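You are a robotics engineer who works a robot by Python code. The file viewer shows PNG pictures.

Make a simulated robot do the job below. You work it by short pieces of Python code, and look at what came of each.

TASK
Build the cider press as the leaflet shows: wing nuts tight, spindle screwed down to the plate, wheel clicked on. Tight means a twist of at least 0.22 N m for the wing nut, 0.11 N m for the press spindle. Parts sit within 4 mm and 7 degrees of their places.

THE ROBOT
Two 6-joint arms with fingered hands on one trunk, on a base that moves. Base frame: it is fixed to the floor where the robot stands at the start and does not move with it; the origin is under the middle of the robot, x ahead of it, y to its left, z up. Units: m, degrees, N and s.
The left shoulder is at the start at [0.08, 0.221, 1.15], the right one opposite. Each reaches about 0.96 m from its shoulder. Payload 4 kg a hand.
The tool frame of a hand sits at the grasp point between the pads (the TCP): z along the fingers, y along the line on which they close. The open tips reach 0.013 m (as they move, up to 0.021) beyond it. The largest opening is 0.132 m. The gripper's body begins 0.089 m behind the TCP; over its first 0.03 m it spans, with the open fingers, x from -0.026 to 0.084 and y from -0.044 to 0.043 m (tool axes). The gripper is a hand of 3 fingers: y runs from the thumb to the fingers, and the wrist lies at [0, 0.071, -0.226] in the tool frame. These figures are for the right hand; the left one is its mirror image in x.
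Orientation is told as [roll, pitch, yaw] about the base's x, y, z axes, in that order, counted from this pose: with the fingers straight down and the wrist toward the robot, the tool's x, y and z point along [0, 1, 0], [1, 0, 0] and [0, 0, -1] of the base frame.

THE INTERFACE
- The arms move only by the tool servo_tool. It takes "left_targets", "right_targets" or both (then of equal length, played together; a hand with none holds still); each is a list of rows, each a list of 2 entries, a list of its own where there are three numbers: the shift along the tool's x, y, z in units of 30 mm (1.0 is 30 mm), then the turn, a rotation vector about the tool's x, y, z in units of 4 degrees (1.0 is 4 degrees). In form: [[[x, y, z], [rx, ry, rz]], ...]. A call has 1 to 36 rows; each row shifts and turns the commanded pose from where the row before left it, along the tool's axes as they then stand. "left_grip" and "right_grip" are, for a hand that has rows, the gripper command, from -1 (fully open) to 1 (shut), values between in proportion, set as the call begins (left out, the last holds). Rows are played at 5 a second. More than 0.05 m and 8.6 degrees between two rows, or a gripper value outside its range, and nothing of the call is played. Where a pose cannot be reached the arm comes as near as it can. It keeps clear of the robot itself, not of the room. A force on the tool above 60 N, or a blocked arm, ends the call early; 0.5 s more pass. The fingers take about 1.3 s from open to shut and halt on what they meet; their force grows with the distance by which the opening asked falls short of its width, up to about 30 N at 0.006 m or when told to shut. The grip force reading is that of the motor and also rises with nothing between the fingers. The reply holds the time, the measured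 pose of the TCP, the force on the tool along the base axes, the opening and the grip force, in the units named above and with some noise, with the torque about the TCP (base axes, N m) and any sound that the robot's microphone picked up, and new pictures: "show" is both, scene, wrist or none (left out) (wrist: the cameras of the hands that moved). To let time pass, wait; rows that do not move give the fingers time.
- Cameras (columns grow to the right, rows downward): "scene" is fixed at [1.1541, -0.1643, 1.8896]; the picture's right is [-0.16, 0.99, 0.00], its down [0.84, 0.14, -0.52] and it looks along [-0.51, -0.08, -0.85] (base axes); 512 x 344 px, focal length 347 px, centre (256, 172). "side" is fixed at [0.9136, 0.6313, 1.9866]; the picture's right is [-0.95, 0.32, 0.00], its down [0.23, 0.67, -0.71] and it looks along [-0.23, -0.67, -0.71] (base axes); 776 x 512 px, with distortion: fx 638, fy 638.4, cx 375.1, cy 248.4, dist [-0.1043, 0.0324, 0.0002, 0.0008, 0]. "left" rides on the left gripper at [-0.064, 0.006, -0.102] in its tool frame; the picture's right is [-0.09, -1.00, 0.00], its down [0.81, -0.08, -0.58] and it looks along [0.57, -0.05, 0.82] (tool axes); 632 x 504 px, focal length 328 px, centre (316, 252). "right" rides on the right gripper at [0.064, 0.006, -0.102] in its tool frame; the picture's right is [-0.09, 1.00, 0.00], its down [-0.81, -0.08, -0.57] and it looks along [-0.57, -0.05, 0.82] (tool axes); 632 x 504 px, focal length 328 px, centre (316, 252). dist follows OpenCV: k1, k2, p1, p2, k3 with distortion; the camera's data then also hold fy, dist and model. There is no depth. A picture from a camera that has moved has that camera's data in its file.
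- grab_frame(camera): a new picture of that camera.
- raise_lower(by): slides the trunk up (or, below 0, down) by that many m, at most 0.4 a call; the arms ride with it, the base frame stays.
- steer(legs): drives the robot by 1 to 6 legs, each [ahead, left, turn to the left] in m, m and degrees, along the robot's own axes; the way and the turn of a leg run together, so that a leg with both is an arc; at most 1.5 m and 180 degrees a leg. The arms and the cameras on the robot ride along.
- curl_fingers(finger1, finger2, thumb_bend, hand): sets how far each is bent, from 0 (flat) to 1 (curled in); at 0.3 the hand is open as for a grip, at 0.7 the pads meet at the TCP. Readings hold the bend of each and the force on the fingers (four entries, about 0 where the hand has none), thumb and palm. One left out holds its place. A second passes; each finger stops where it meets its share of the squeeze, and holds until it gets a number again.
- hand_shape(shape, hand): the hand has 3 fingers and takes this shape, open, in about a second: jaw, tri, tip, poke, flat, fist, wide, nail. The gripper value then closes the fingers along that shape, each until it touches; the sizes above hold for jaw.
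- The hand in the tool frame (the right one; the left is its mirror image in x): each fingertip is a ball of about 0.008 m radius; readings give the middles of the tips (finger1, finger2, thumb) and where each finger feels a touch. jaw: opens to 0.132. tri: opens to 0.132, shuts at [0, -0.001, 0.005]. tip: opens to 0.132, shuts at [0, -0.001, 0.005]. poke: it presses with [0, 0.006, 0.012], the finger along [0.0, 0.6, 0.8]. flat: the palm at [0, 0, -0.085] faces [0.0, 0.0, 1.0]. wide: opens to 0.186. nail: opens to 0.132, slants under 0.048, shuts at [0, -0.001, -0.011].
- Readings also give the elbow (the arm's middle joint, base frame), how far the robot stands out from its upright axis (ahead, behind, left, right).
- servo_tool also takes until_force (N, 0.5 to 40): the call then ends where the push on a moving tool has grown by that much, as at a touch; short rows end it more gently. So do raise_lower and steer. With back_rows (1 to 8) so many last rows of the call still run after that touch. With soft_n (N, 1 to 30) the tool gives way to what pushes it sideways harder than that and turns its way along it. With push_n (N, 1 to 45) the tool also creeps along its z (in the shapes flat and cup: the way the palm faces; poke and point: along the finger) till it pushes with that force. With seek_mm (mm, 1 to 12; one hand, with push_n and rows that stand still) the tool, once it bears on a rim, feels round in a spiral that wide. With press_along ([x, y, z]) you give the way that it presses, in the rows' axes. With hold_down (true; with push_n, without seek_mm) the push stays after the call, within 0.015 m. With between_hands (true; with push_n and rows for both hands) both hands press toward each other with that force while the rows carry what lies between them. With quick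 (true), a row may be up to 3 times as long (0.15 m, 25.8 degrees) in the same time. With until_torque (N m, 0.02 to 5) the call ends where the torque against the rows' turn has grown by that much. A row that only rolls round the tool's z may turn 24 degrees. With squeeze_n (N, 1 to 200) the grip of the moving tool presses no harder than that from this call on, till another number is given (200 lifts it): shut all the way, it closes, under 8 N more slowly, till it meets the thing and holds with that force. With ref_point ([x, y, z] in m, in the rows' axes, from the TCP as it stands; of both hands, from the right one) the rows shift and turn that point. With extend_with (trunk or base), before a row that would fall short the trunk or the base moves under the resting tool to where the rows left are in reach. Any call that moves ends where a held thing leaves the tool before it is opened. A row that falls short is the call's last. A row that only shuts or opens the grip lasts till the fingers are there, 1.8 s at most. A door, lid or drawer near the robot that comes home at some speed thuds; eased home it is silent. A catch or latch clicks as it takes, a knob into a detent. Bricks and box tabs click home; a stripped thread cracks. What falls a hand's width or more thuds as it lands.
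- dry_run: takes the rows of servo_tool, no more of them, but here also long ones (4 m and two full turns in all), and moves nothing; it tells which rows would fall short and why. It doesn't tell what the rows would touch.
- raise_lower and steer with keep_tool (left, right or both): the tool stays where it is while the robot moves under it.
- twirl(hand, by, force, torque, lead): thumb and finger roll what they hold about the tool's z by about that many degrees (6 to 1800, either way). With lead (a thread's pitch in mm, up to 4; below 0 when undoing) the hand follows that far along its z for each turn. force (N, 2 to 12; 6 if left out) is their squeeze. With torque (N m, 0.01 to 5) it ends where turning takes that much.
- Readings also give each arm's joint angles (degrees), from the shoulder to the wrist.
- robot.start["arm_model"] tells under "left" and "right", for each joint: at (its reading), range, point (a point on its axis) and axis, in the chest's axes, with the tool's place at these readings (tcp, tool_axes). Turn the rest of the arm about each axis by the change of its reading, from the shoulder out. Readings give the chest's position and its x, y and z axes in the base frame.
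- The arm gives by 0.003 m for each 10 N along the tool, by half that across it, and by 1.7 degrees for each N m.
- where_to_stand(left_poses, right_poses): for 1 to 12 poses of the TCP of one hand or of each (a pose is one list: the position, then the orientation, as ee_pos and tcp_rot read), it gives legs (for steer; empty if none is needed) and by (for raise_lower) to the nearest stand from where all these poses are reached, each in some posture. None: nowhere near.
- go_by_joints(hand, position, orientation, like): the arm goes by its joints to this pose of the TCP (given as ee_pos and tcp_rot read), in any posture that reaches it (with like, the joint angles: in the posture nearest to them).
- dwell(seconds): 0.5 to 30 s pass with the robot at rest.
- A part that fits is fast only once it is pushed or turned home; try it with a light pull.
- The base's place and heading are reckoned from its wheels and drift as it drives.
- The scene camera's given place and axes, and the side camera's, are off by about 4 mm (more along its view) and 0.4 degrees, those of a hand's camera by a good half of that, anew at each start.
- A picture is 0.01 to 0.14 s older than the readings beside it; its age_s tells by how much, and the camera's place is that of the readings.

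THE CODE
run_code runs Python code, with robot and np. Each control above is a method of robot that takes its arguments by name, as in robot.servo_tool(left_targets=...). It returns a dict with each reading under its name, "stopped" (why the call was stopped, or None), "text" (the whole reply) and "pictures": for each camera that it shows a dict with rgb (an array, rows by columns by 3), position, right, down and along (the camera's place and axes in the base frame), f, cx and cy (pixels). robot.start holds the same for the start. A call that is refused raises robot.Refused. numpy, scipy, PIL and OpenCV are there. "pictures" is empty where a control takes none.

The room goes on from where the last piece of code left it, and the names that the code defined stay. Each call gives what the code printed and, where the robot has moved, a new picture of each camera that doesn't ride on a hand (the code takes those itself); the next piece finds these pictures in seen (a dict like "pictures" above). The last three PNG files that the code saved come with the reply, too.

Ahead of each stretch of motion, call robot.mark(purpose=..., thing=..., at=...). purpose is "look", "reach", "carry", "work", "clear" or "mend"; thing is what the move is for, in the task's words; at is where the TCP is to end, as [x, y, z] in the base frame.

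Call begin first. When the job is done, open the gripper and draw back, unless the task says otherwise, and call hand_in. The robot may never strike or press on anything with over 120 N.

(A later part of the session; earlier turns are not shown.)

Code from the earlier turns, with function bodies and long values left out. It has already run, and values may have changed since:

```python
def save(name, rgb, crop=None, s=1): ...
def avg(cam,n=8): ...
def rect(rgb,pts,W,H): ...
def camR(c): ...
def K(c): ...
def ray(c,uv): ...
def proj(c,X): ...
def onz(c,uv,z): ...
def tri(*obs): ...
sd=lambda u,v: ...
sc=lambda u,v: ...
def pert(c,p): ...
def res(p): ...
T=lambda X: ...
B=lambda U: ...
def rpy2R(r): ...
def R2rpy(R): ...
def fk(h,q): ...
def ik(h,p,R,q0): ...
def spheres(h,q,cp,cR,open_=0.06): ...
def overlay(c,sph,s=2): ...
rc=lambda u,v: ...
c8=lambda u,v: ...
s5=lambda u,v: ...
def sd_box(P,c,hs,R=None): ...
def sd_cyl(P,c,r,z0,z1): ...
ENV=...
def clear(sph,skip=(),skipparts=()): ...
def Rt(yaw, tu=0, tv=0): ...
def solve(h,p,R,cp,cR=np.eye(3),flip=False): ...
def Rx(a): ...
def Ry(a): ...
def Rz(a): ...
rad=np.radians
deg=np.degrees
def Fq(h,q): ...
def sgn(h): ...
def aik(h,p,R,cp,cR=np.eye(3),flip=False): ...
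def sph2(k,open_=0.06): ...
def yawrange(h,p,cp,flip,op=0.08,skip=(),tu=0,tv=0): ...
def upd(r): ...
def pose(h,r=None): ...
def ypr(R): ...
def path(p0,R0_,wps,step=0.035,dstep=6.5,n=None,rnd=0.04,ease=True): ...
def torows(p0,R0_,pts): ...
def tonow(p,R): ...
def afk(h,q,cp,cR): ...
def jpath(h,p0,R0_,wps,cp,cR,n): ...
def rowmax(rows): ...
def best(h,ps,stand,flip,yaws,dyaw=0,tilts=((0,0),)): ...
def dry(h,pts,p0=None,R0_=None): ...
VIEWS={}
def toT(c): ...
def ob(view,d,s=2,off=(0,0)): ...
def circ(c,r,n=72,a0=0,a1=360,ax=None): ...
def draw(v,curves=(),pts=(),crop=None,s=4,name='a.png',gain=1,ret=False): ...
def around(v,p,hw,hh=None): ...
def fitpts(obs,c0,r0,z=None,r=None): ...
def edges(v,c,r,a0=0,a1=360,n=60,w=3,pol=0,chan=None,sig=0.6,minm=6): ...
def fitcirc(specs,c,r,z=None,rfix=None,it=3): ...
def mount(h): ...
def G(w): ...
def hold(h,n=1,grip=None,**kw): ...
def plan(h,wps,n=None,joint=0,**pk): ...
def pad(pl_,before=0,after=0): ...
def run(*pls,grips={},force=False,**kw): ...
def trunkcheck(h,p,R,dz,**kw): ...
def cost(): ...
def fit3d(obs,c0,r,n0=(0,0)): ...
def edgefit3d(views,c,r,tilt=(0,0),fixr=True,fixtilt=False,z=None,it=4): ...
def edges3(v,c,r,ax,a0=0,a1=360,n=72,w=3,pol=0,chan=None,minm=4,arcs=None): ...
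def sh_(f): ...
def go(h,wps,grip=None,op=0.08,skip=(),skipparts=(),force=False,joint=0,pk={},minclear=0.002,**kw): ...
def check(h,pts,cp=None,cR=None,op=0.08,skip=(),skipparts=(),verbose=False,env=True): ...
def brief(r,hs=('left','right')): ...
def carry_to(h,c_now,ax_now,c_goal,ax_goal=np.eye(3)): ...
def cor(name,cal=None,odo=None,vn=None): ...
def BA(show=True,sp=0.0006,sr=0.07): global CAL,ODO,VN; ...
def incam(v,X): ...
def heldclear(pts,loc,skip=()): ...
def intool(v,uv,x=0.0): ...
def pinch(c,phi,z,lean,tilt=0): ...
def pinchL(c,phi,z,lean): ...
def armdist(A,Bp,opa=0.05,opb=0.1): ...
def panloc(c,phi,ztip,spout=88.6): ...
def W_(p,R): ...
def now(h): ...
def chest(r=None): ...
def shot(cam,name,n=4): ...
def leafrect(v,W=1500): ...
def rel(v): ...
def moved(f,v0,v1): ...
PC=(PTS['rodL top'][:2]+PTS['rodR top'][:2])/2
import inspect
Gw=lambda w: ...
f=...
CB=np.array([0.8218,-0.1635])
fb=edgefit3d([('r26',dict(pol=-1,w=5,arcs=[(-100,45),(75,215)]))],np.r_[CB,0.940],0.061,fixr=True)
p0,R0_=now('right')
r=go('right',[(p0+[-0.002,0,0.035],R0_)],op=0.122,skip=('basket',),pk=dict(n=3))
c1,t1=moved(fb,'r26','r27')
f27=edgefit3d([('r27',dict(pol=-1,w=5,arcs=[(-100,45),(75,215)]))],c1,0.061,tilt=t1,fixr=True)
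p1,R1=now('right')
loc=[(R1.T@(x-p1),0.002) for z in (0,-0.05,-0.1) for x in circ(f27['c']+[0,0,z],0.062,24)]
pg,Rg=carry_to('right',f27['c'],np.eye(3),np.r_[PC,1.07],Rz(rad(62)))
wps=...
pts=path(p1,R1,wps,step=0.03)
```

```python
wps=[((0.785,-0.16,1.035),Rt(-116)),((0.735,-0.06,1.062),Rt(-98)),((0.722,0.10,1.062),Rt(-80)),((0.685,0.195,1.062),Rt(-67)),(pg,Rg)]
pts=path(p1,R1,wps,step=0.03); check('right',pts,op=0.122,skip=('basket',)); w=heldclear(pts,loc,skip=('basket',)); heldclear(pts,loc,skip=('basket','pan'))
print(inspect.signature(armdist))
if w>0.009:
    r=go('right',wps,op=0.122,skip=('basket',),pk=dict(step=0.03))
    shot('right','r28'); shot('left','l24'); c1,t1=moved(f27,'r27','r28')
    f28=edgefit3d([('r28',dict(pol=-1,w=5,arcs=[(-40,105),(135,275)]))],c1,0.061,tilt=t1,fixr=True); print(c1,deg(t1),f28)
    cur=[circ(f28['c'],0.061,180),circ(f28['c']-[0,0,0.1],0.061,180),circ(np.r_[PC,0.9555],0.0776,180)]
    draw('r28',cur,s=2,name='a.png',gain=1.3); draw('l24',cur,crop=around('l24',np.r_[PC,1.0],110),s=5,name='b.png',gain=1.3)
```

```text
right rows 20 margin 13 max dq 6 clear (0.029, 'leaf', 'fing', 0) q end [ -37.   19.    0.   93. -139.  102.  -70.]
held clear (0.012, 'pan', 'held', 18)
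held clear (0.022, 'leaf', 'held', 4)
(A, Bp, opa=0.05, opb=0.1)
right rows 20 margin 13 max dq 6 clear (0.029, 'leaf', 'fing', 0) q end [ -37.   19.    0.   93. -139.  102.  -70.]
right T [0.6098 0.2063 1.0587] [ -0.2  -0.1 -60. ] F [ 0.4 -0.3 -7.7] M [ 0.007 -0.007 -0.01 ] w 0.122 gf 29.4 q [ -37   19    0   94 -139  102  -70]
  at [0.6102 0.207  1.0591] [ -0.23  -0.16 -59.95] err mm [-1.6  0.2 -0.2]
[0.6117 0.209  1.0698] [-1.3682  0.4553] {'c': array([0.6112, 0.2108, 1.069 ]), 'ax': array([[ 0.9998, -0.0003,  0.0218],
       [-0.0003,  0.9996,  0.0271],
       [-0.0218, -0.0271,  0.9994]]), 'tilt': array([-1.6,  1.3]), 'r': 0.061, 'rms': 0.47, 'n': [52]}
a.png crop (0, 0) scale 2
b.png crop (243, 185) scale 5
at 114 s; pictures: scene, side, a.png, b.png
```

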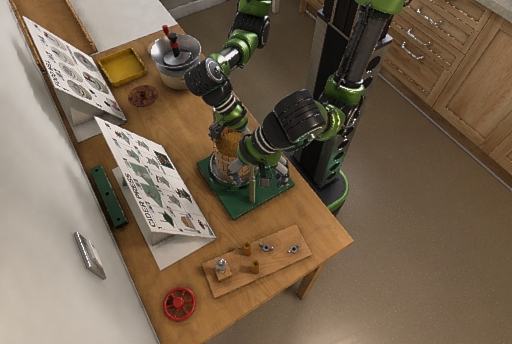

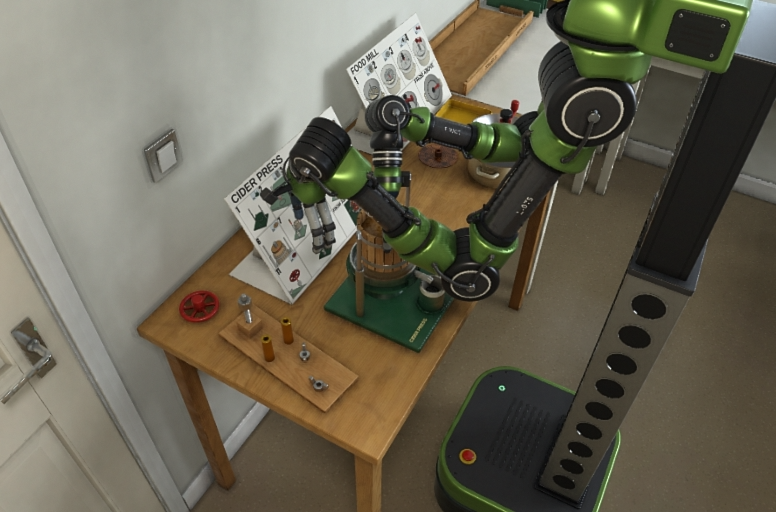

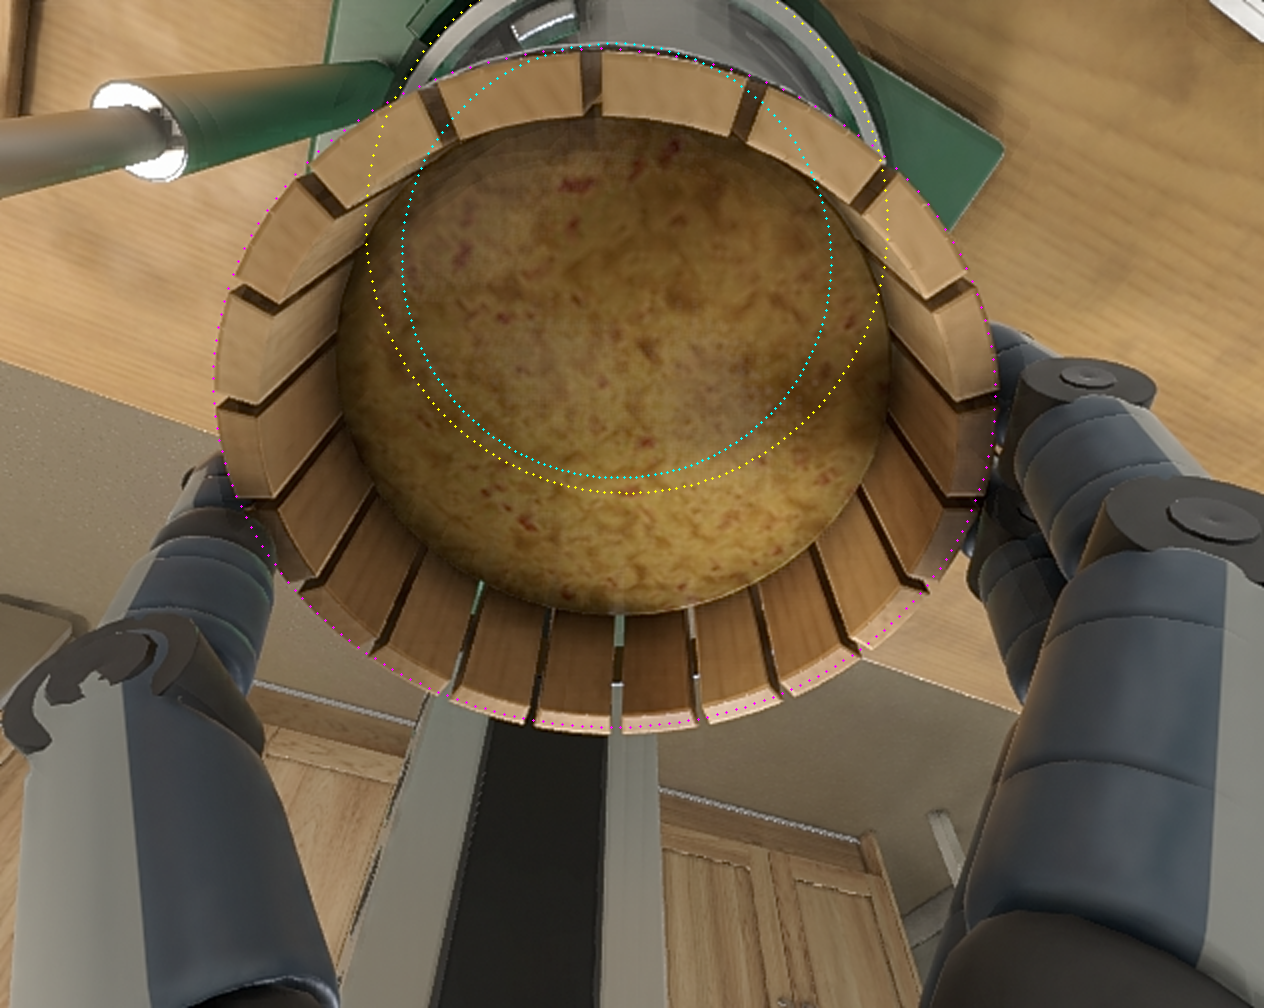

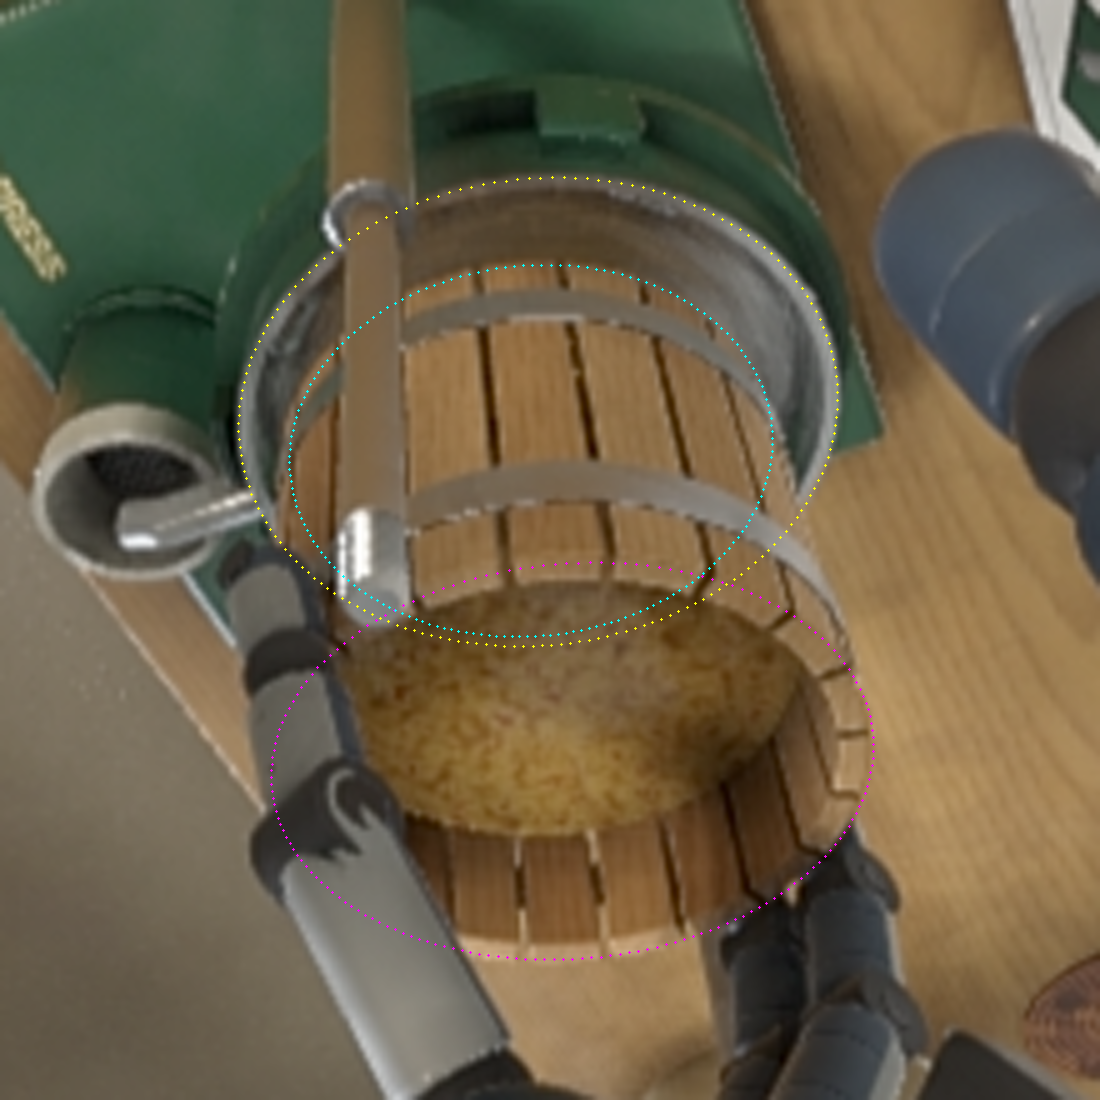

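```python
ft=edgefit3d([('r28',dict(pol=0,w=4,arcs=[(-40,105),(135,275)])),('l24',dict(pol=0,w=2,arcs=[(-30,40),(-110,-70)]))],f28['c'],0.061,fixr=True); print('top',ft['c'],ft['tilt'],ft['rms'])
fp=edgefit3d([('r28',dict(pol=-1,w=3,arcs=[(-20,5),(65,85)])),('l24',dict(pol=-1,w=2,arcs=[(-5,85),(115,160)]))],np.r_[PC,0.9555],0.0776,fixr=True,fixtilt=True,z=0.9555); print('pan',fp['c'],fp['rms'],fp['n'])
fp2=edgefit3d([('l23',dict(pol=-1,w=2,arcs=[(-100,85),(115,160)]))],np.r_[PC,0.9555],0.0776,fixr=True,fixtilt=True,z=0.9555); print('pan l23',fp2['c'],fp2['rms'],fp2['n'])
fbt=edgefit3d([('l24',dict(pol=-1,chan=[0.8,0,-0.6],minm=1,w=3,arcs=[(25,100),(125,165)]))],ft['c']-[0,0,0.1],0.061,fixr=True,fixtilt=True,z=ft['c'][2]-0.1); print('bottom',fbt['c'],fbt['rms'],fbt['n'])
draw('l24',[circ(ft['c'],0.061,180),circ(fbt['c'],0.061,180),circ(fp['c'],0.0776,180)],crop=(280,205,420,320),s=10,name='b.png',gain=1.3)
draw('r28',[circ(ft['c'],0.061,180),circ(fbt['c'],0.061,180),circ(fp['c'],0.0776,180)],crop=(170,0,470,110),s=5,name='a.png',gain=1.3)
```

```text
top [0.6112 0.2113 1.0693] [-1.6  0.9] 0.41
pan [0.6141 0.2096 0.9555] 0.19 [4, 27]
pan l23 [0.6152 0.2106 0.9555] 0.11 [45]
bottom [0.6098 0.2126 0.9693] 0.19 [23]
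b.png crop (280, 205) scale 10
a.png crop (170, 0) scale 5
at 114 s; pictures: b.png, a.png
```

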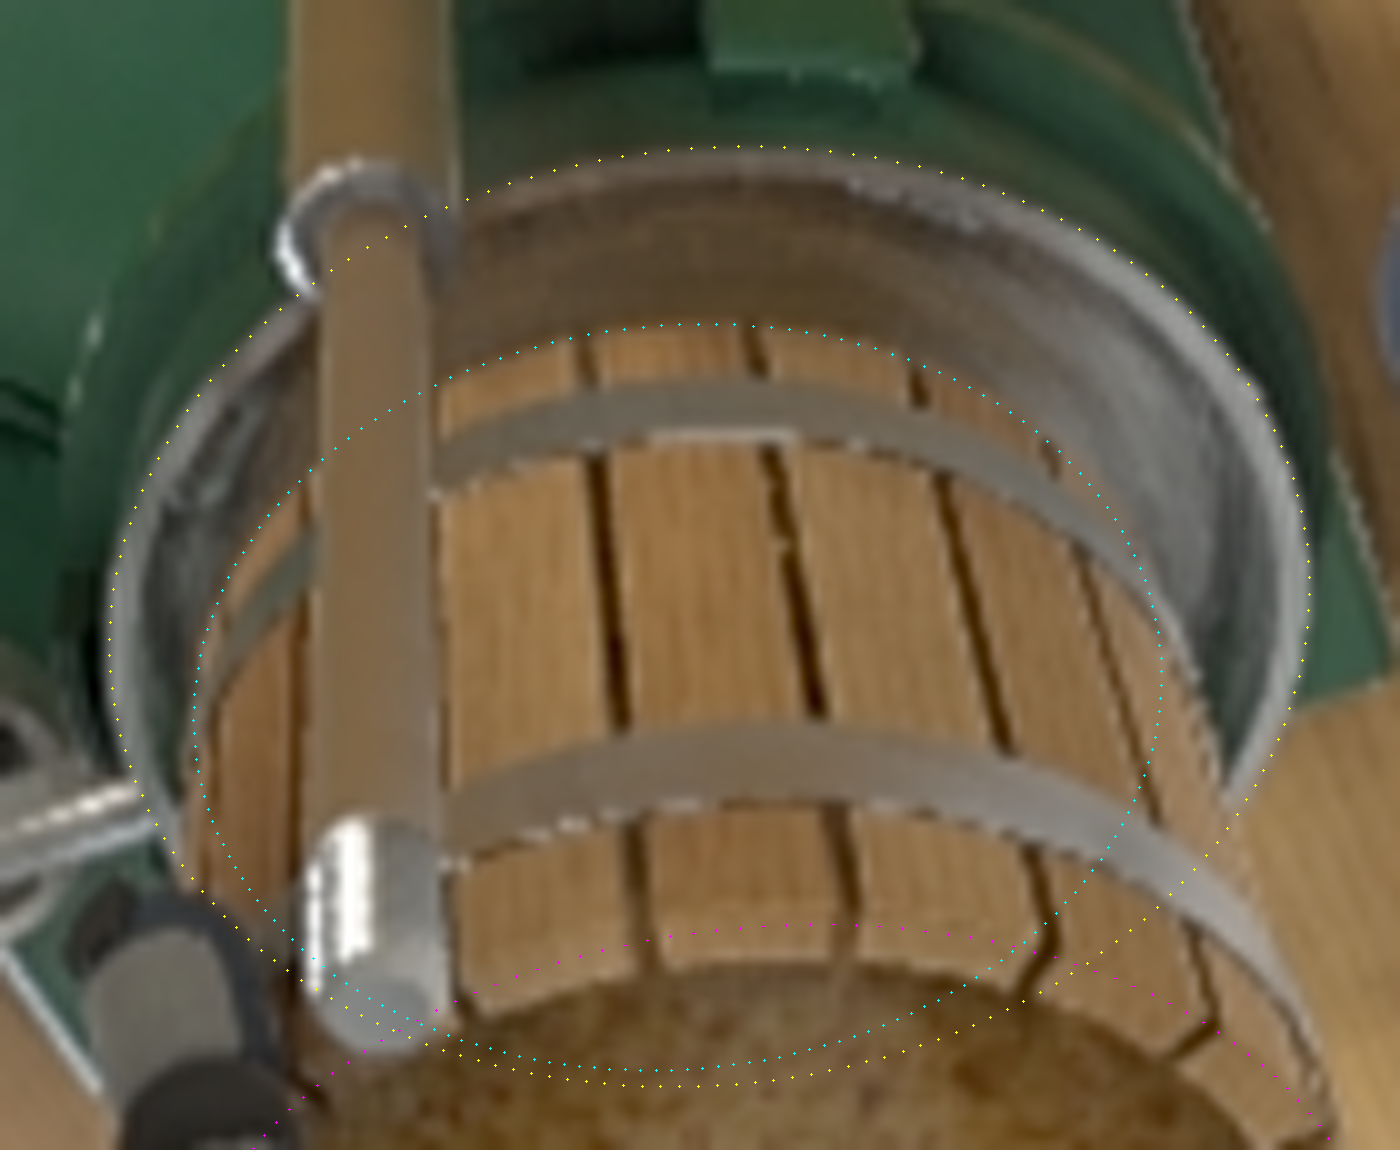

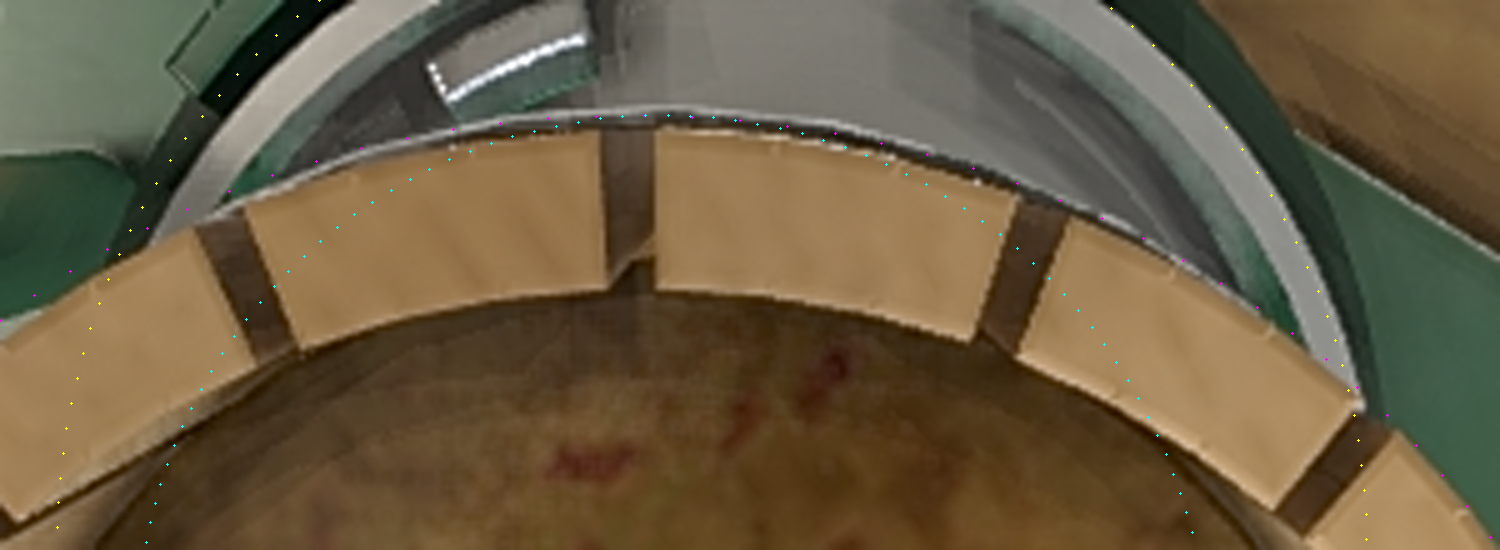

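```python
p1,R1=now('right')
r=go('right',[(p1+[0.0043,-0.0017,-0.008],R1),(p1+[0.0043,-0.0017,-0.023],R1)],op=0.122,skip=('basket',),pk=dict(n=3,rnd=0.0))
shot('right','r29'); shot('left','l25'); c1,t1=moved(ft,'r28','r29')
ft=edgefit3d([('r29',dict(pol=0,w=4,arcs=[(-40,0),(60,105),(135,275)]))],c1,0.061,tilt=t1,fixr=True); print('top',c1,ft['c'],ft['tilt'],ft['rms'])
fpl=edgefit3d([('l25',dict(pol=-1,w=2,arcs=[(-5,85),(115,160)]))],np.r_[PC,0.9555],0.0776,fixr=True,fixtilt=True,z=0.9555); print('pan l',fpl['c'],fpl['rms'],fpl['n'])
fpr=edgefit3d([('r29',dict(pol=-1,w=6,arcs=[(-20,5),(60,80)]))],np.r_[0.615,0.208,0.9555],0.0776,fixr=True,fixtilt=True,z=0.9555); print('pan r',fpr['c'],fpr['rms'],fpr['n'])
fbt=edgefit3d([('l25',dict(pol=-1,chan=[0.8,0,-0.6],minm=1,w=3,arcs=[(25,100),(125,165)]))],ft['c']-[0,0,0.1],0.061,fixr=True,fixtilt=True,z=ft['c'][2]-0.1); print('bottom',fbt['c'],fbt['rms'],fbt['n'])
draw('l25',[circ(ft['c'],0.061,180,ax=ft['ax']),circ(fbt['c'],0.061,180),circ(fpl['c'],0.0776,180)],crop=(280,205,420,320),s=10,name='b.png',gain=1.3)
draw('r29',[circ(ft['c'],0.061,180,ax=ft['ax']),circ(fbt['c'],0.061,180),circ(fpr['c'],0.0776,180)],crop=(170,0,470,110),s=5,name='a.png',gain=1.3)
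```

```text
right rows 3 margin 13 max dq 1 clear (0.029, 'rods', 'fing', 0) q end [ -37.   19.    0.   89. -140.  100.  -73.]
right T [0.6143 0.2036 1.0379] [ -0.2  -0.2 -60. ] F [-0.3  1.  -8.2] M [0.005 0.036 0.02 ] w 0.122 gf 29.6 q [ -37   18    0   90 -140  100  -73]
  at [0.6155 0.204  1.0371] [ -0.2   -0.29 -60.06] err mm [ 1.  -1.3  1.1]
top [0.6165 0.2083 1.0473] [0.6162 0.2078 1.0477] [-1.3  0.3] 0.19
pan l [0.6139 0.2097 0.9555] 0.1 [27]
pan r [0.6147 0.2078 0.9555] 0.01 [8]
bottom [0.615  0.2093 0.9477] 0.1 [21]
b.png crop (280, 205) scale 10
a.png crop (170, 0) scale 5
at 116 s; pictures: scene, side, b.png, a.png
```

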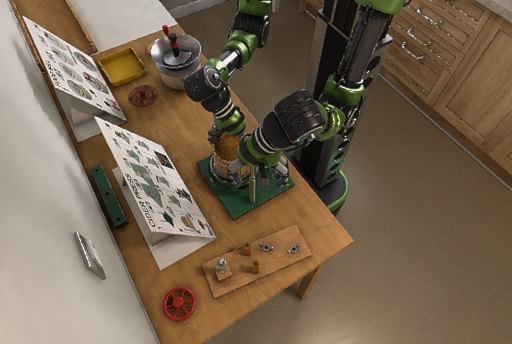

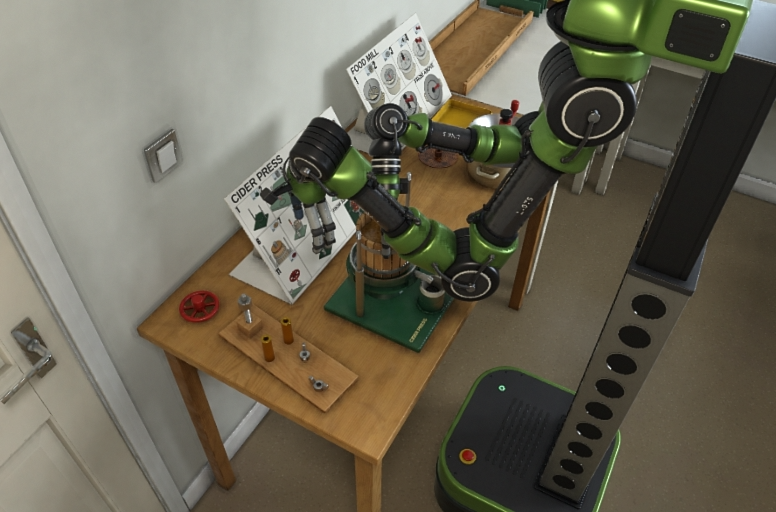

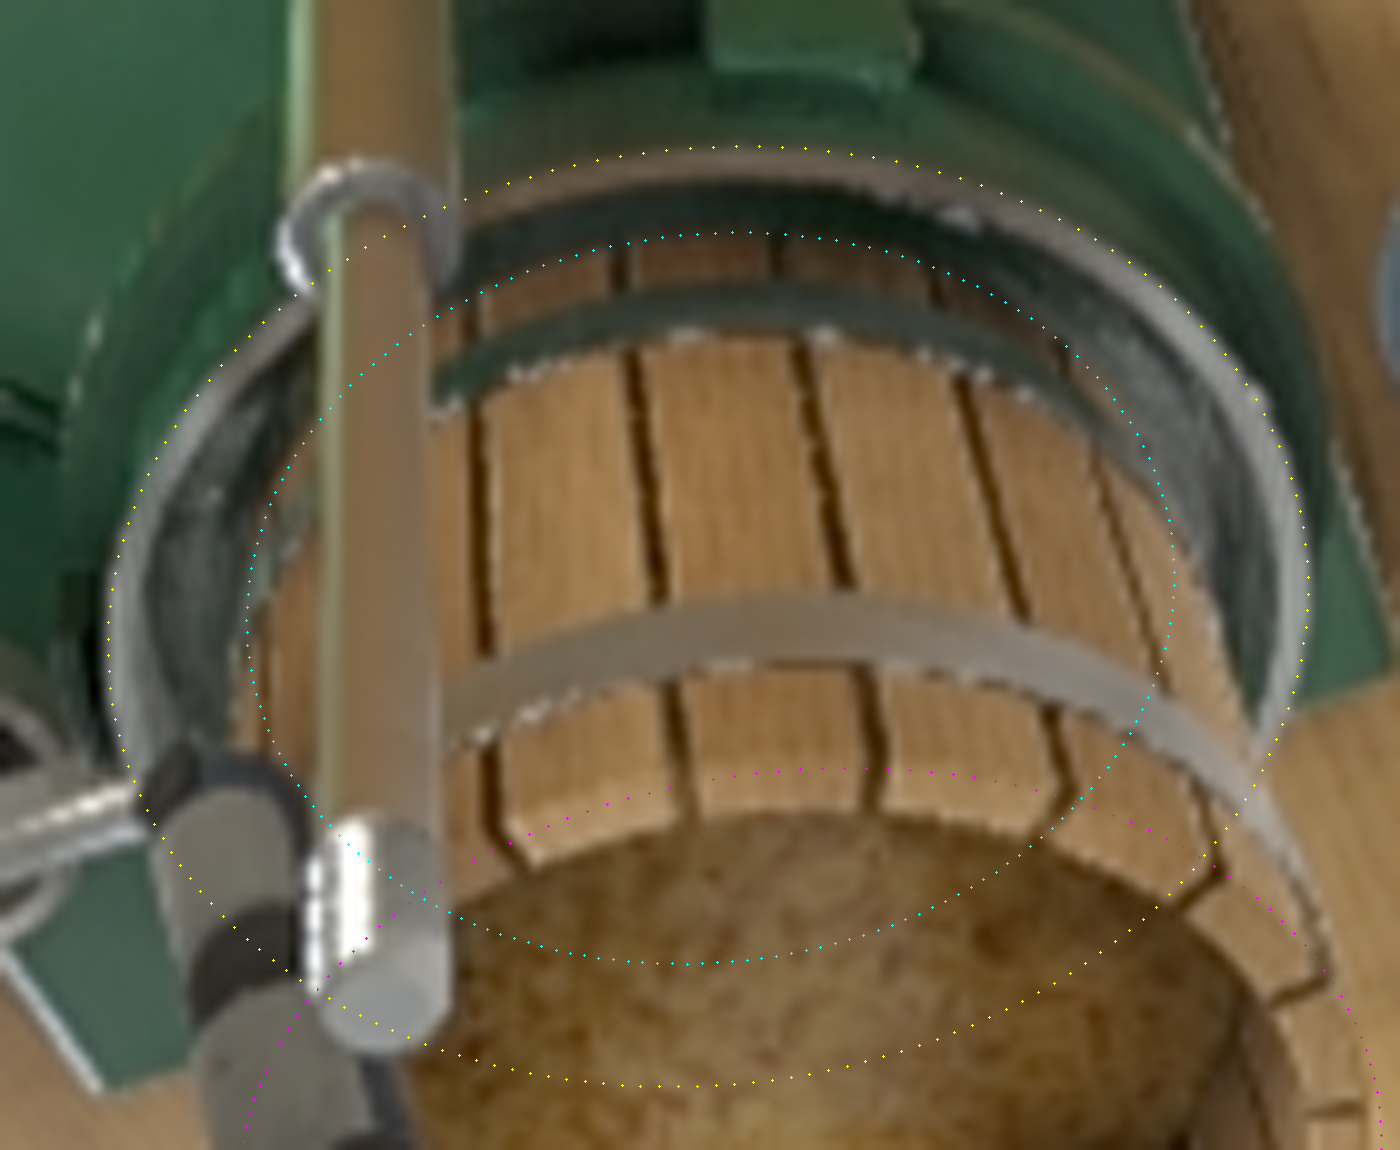

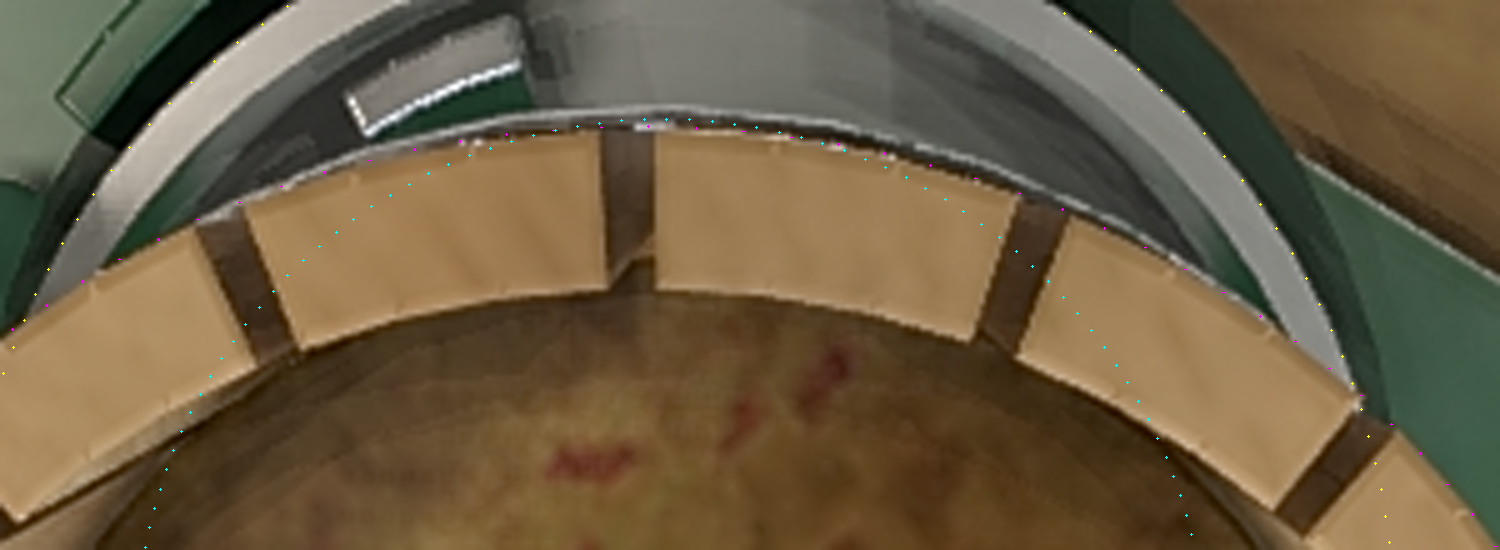

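```python
p1,R1=now('right')
r=go('right',[(p1+[-0.001,0.0006,-0.003],R1),(p1+[-0.001,0.0006,-0.021],R1)],op=0.122,skip=('basket',),pk=dict(n=7,rnd=0.0,ease=False),until_force=7)
shot('right','r30'); shot('left','l26'); c1,t1=moved(ft,'r29','r30')
ft=edgefit3d([('r30',dict(pol=0,w=4,arcs=[(-40,0),(60,105),(135,275)]))],c1,0.061,tilt=t1,fixr=True); print('top',c1,ft['c'],ft['tilt'],ft['rms'])
draw('l26',[circ(ft['c'],0.061,180,ax=ft['ax']),circ(np.r_[fpl['c'][:2],0.932],0.061,180),circ(fpl['c'],0.0776,180)],crop=(280,205,420,320),s=10,name='b.png',gain=1.3)
draw('r30',[circ(ft['c'],0.061,180,ax=ft['ax']),circ(fpr['c'],0.0776,180)],crop=(170,0,470,110),s=5,name='a.png',gain=1.3)
```

```text
right rows 7 margin 15 max dq 0 clear (0.028, 'rods', 'fing', 0) q end [ -37.   18.    0.   87. -140.   97.  -75.]
STOPPED: stopped in row 7 (right hand): the force on the tool changed by as much as was asked; the commanded pose now lies on the row's line, as far along as the tool got
right T [0.6131 0.205  1.0243] [ -0.3   0.1 -60.1] F [ 0.3 -0.6 -5.2] M [ 0.041  0.017 -0.03 ] w 0.122 gf 30.2 q [ -37   18    0   89 -140   98  -74]
  at [0.6141 0.2054 1.0248] [ -0.18   0.29 -60.09] err mm [-0.4  0.8  8.6]
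top [0.6148 0.2091 1.0353] [0.6149 0.2091 1.0353] [-0.5  0.4] 0.16
b.png crop (280, 205) scale 10
a.png crop (170, 0) scale 5
at 118 s; pictures: scene, side, b.png, a.png
```

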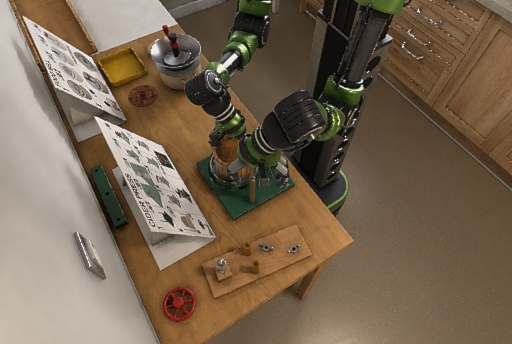

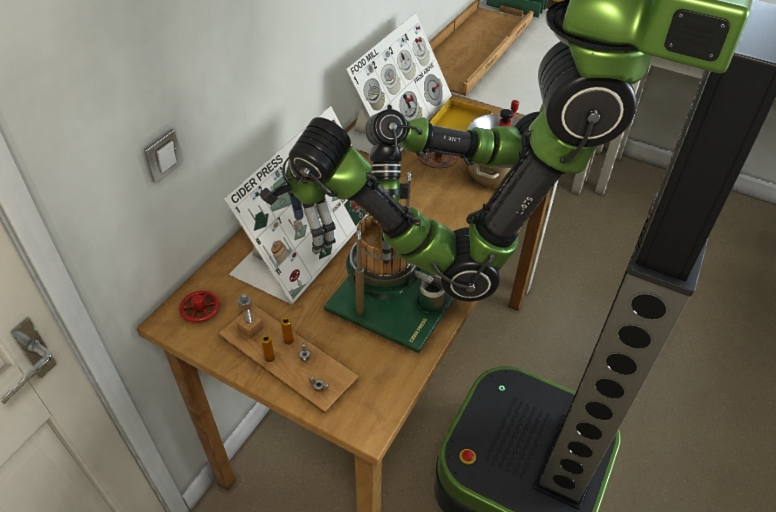

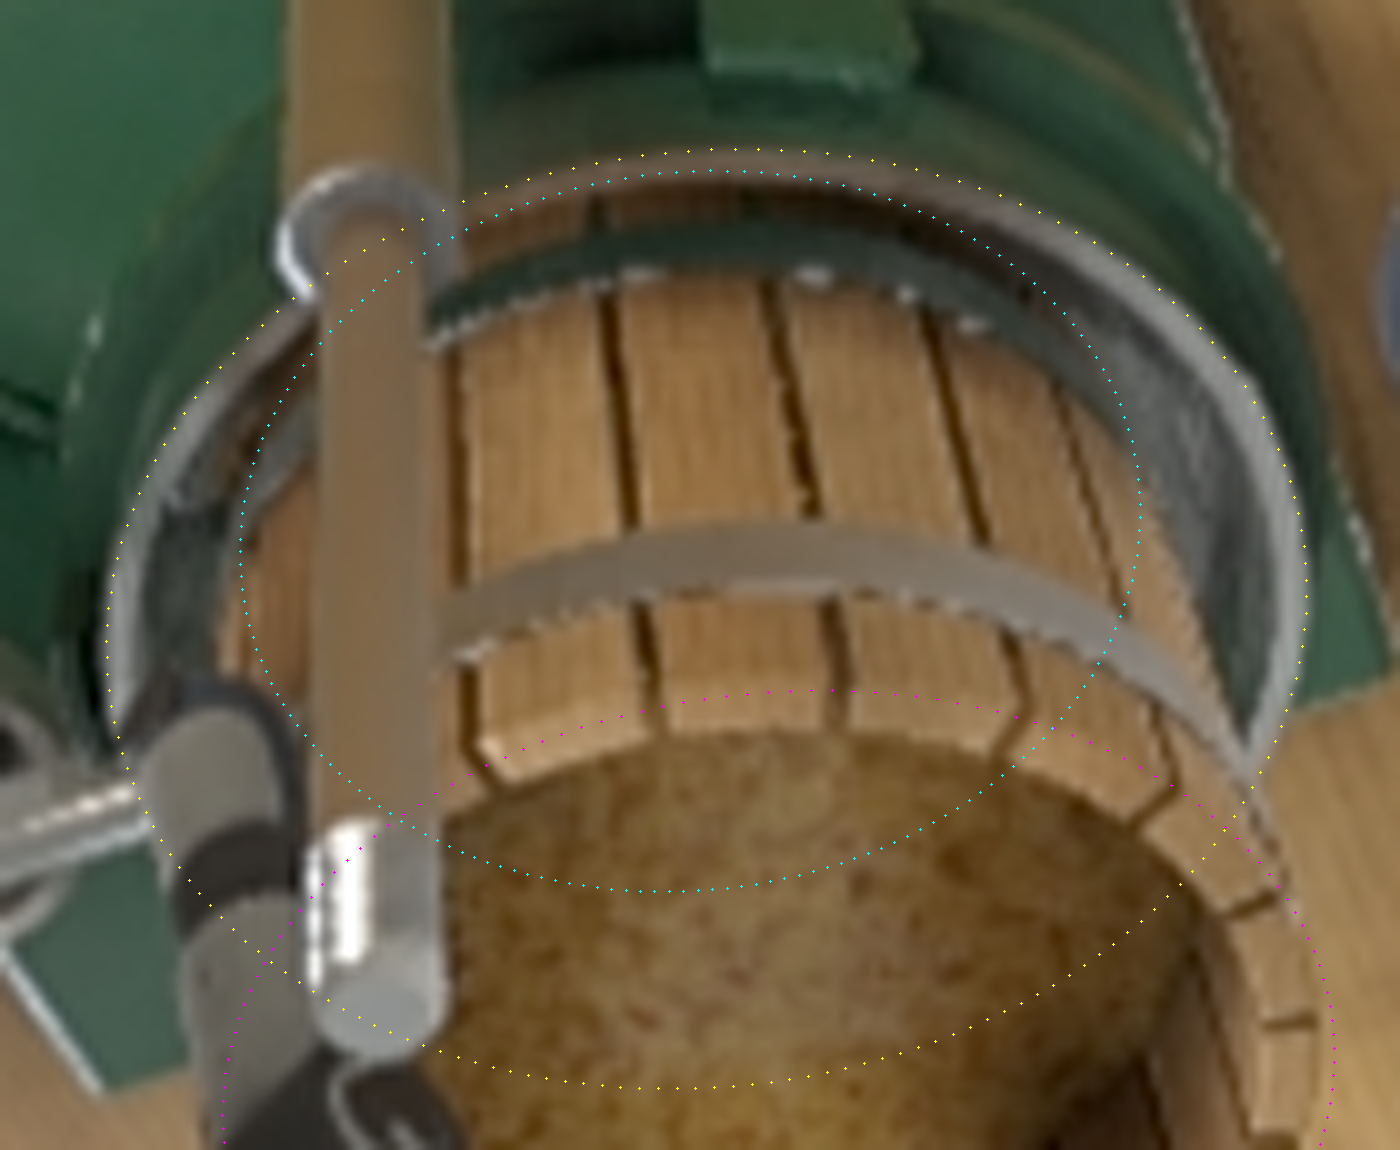

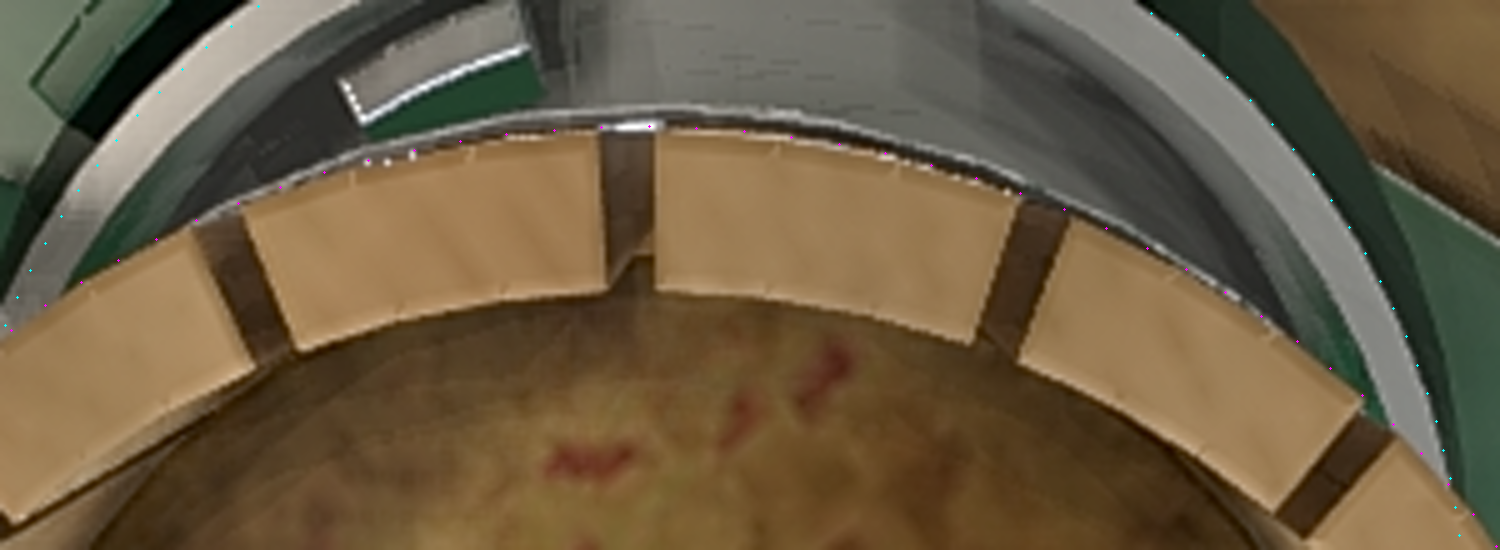

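```python
robot.mark(purpose='clear',thing='basket',at=list(B(np.r_[PC,1.07])))
r=hold('right',1,grip=Gw(0.138))
shot('right','r31')
f31=edgefit3d([('r31',dict(pol=0,w=5,arcs=[(-40,0),(60,105),(135,275)]))],ft['c'],0.061,fixr=True); print('top',f31['c'],f31['tilt'],f31['rms'])
ENV['basket']=lambda P:sd_cyl(P,(0.614,0.209),0.062,0.93,1.034)
cpl=np.array([0.56,-0.59,0.86]); ims=[]
for v in VIEWS:
    if v in('r_pre','s_held'): continue
    c=cor(v); uv=proj(c,cpl)[0]; H,W=c['rgb'].shape[:2]; d=(cpl-c['position'])@c['along']
    if d>0 and -20<uv[0]<W+20 and -20<uv[1]<H+20: print(v,uv.round(),round(d,2),c['position'].round(2),end=' | ')
draw('r0',pts=[cpl],s=2,name='a.png',gain=1.3)
```

```text
right T [0.6128 0.2055 1.0244] [ -0.2   0.  -60.1] F [0.6 1.  0.2] M [0. 0. 0.] w 0.1365 gf 0.0 q [ -37   18    0   89 -140   98  -74]
top [0.6143 0.2089 1.0345] [-0.2  0.5] 0.2
r0 [205. 378.] 0.75 [0.3  0.07 1.31] | side [520. 124.] 1.99 [0.14 1.11 1.99] | scene [154.  42.] 1.56 [0.89 0.75 1.89] | l6 [445. 489.] 0.96 [0.68 0.59 1.24] | s2 [520. 124.] 1.99 [0.14 1.11 1.99] | l8 [441. 473.] 1.0 [0.68 0.59 1.28] | l9 [441. 474.] 1.0 [0.68 0.59 1.28] | l10 [441. 474.] 1.0 [0.68 0.59 1.28] | l11 [441. 474.] 1.0 [0.68 0.59 1.28] | l12 [441. 474.] 1.0 [0.68 0.59 1.28] | c2 [154.  42.] 1.56 [0.89 0.75 1.89] | l13 [441. 474.] 1.0 [0.68 0.59 1.28] | l14 [441. 474.] 1.0 [0.68 0.59 1.28] | l15 [441. 474.] 1.0 [0.68 0.59 1.28] | l16 [436. 454.] 1.04 [0.68 0.59 1.34] | l17 [427. 438.] 0.98 [0.68 0.47 1.34] | l18 [427. 438.] 0.98 [0.68 0.47 1.34] | l19 [427. 438.] 0.98 [0.68 0.47 1.34] | l20 [427. 438.] 0.98 [0.68 0.47 1.34] | l21 [431. 454.] 0.94 [0.69 0.47 1.29] | l22 [431. 456.] 0.94 [0.68 0.47 1.29] | sc30 [154.  42.] 1.56 [0.89 0.75 1.89] | sd30 [520. 124.] 1.99 [0.14 1.11 1.99] | l23 [430.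 456.] 0.94 [0.69 0.47 1.29] | l24 [431. 455.] 0.94 [0.69 0.47 1.29] | l25 [431. 455.] 0.94 [0.69 0.47 1.29] | l26 [431. 455.] 0.94 [0.69 0.47 1.29] | a.png crop (0, 0) scale 2
at 119 s; pictures: scene, side, a.png
```

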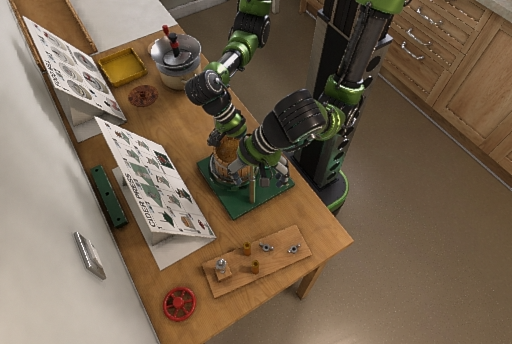

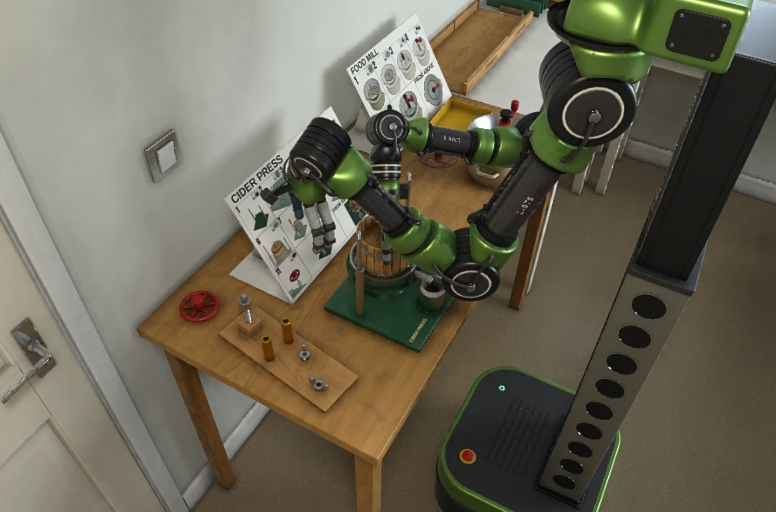

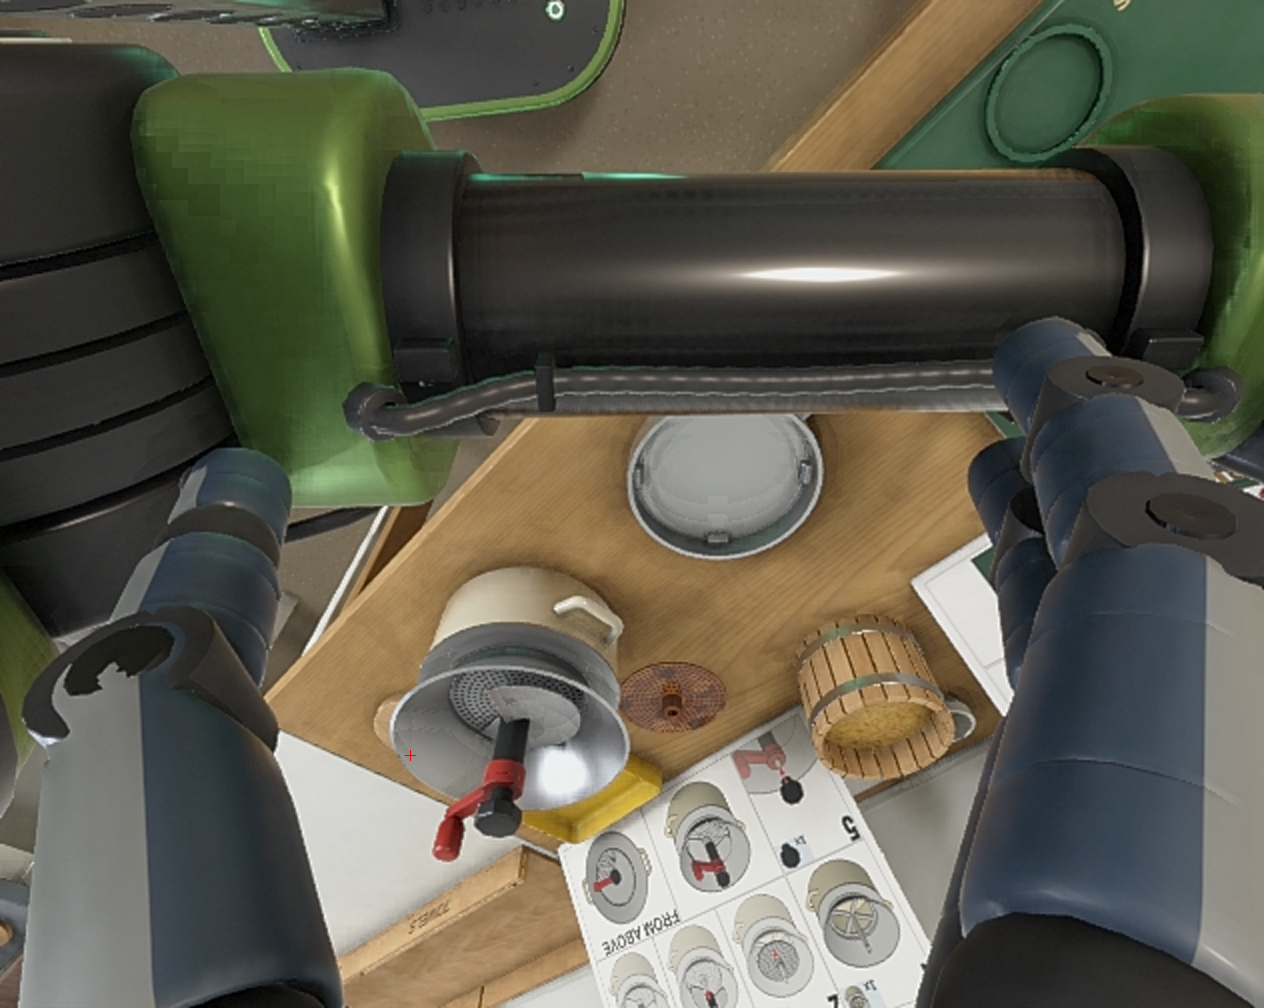

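```python
c=cor('r0')
for uv in [(375,718),(385,700),(400,696),(385,740),(262,700),(400,790)]:
    print(uv,onz(c,np.array(uv)/2,0.852).round(3))
for cc in [(0.55,-0.50),(0.54,-0.52),(0.55,-0.54)]: pass
draw('r0',[circ((0.55,-0.50,0.852),0.053),circ((0.545,-0.52,0.852),0.053),circ((0.547,-0.36,0.975),0.095)],crop=(150,300,330,440),s=7,name='a.png',gain=1.3)
draw('sc30',[circ((0.55,-0.50,0.852),0.053),circ((0.545,-0.52,0.852),0.053),circ((0.547,-0.36,0.975),0.095)],crop=(110,10,230,110),s=9,name='b.png',gain=1.3)
```

```text
(375, 718) [ 0.499 -0.568  0.852]
(385, 700) [ 0.492 -0.534  0.852]
(400, 696) [ 0.5   -0.517  0.852]
(385, 740) [ 0.528 -0.596  0.852]
(262, 700) [ 0.395 -0.623  0.852]
(400, 790) [ 0.593 -0.671  0.852]
a.png crop (150, 300) scale 7
b.png crop (110, 10) scale 9
at 119 s; pictures: a.png, b.png
```

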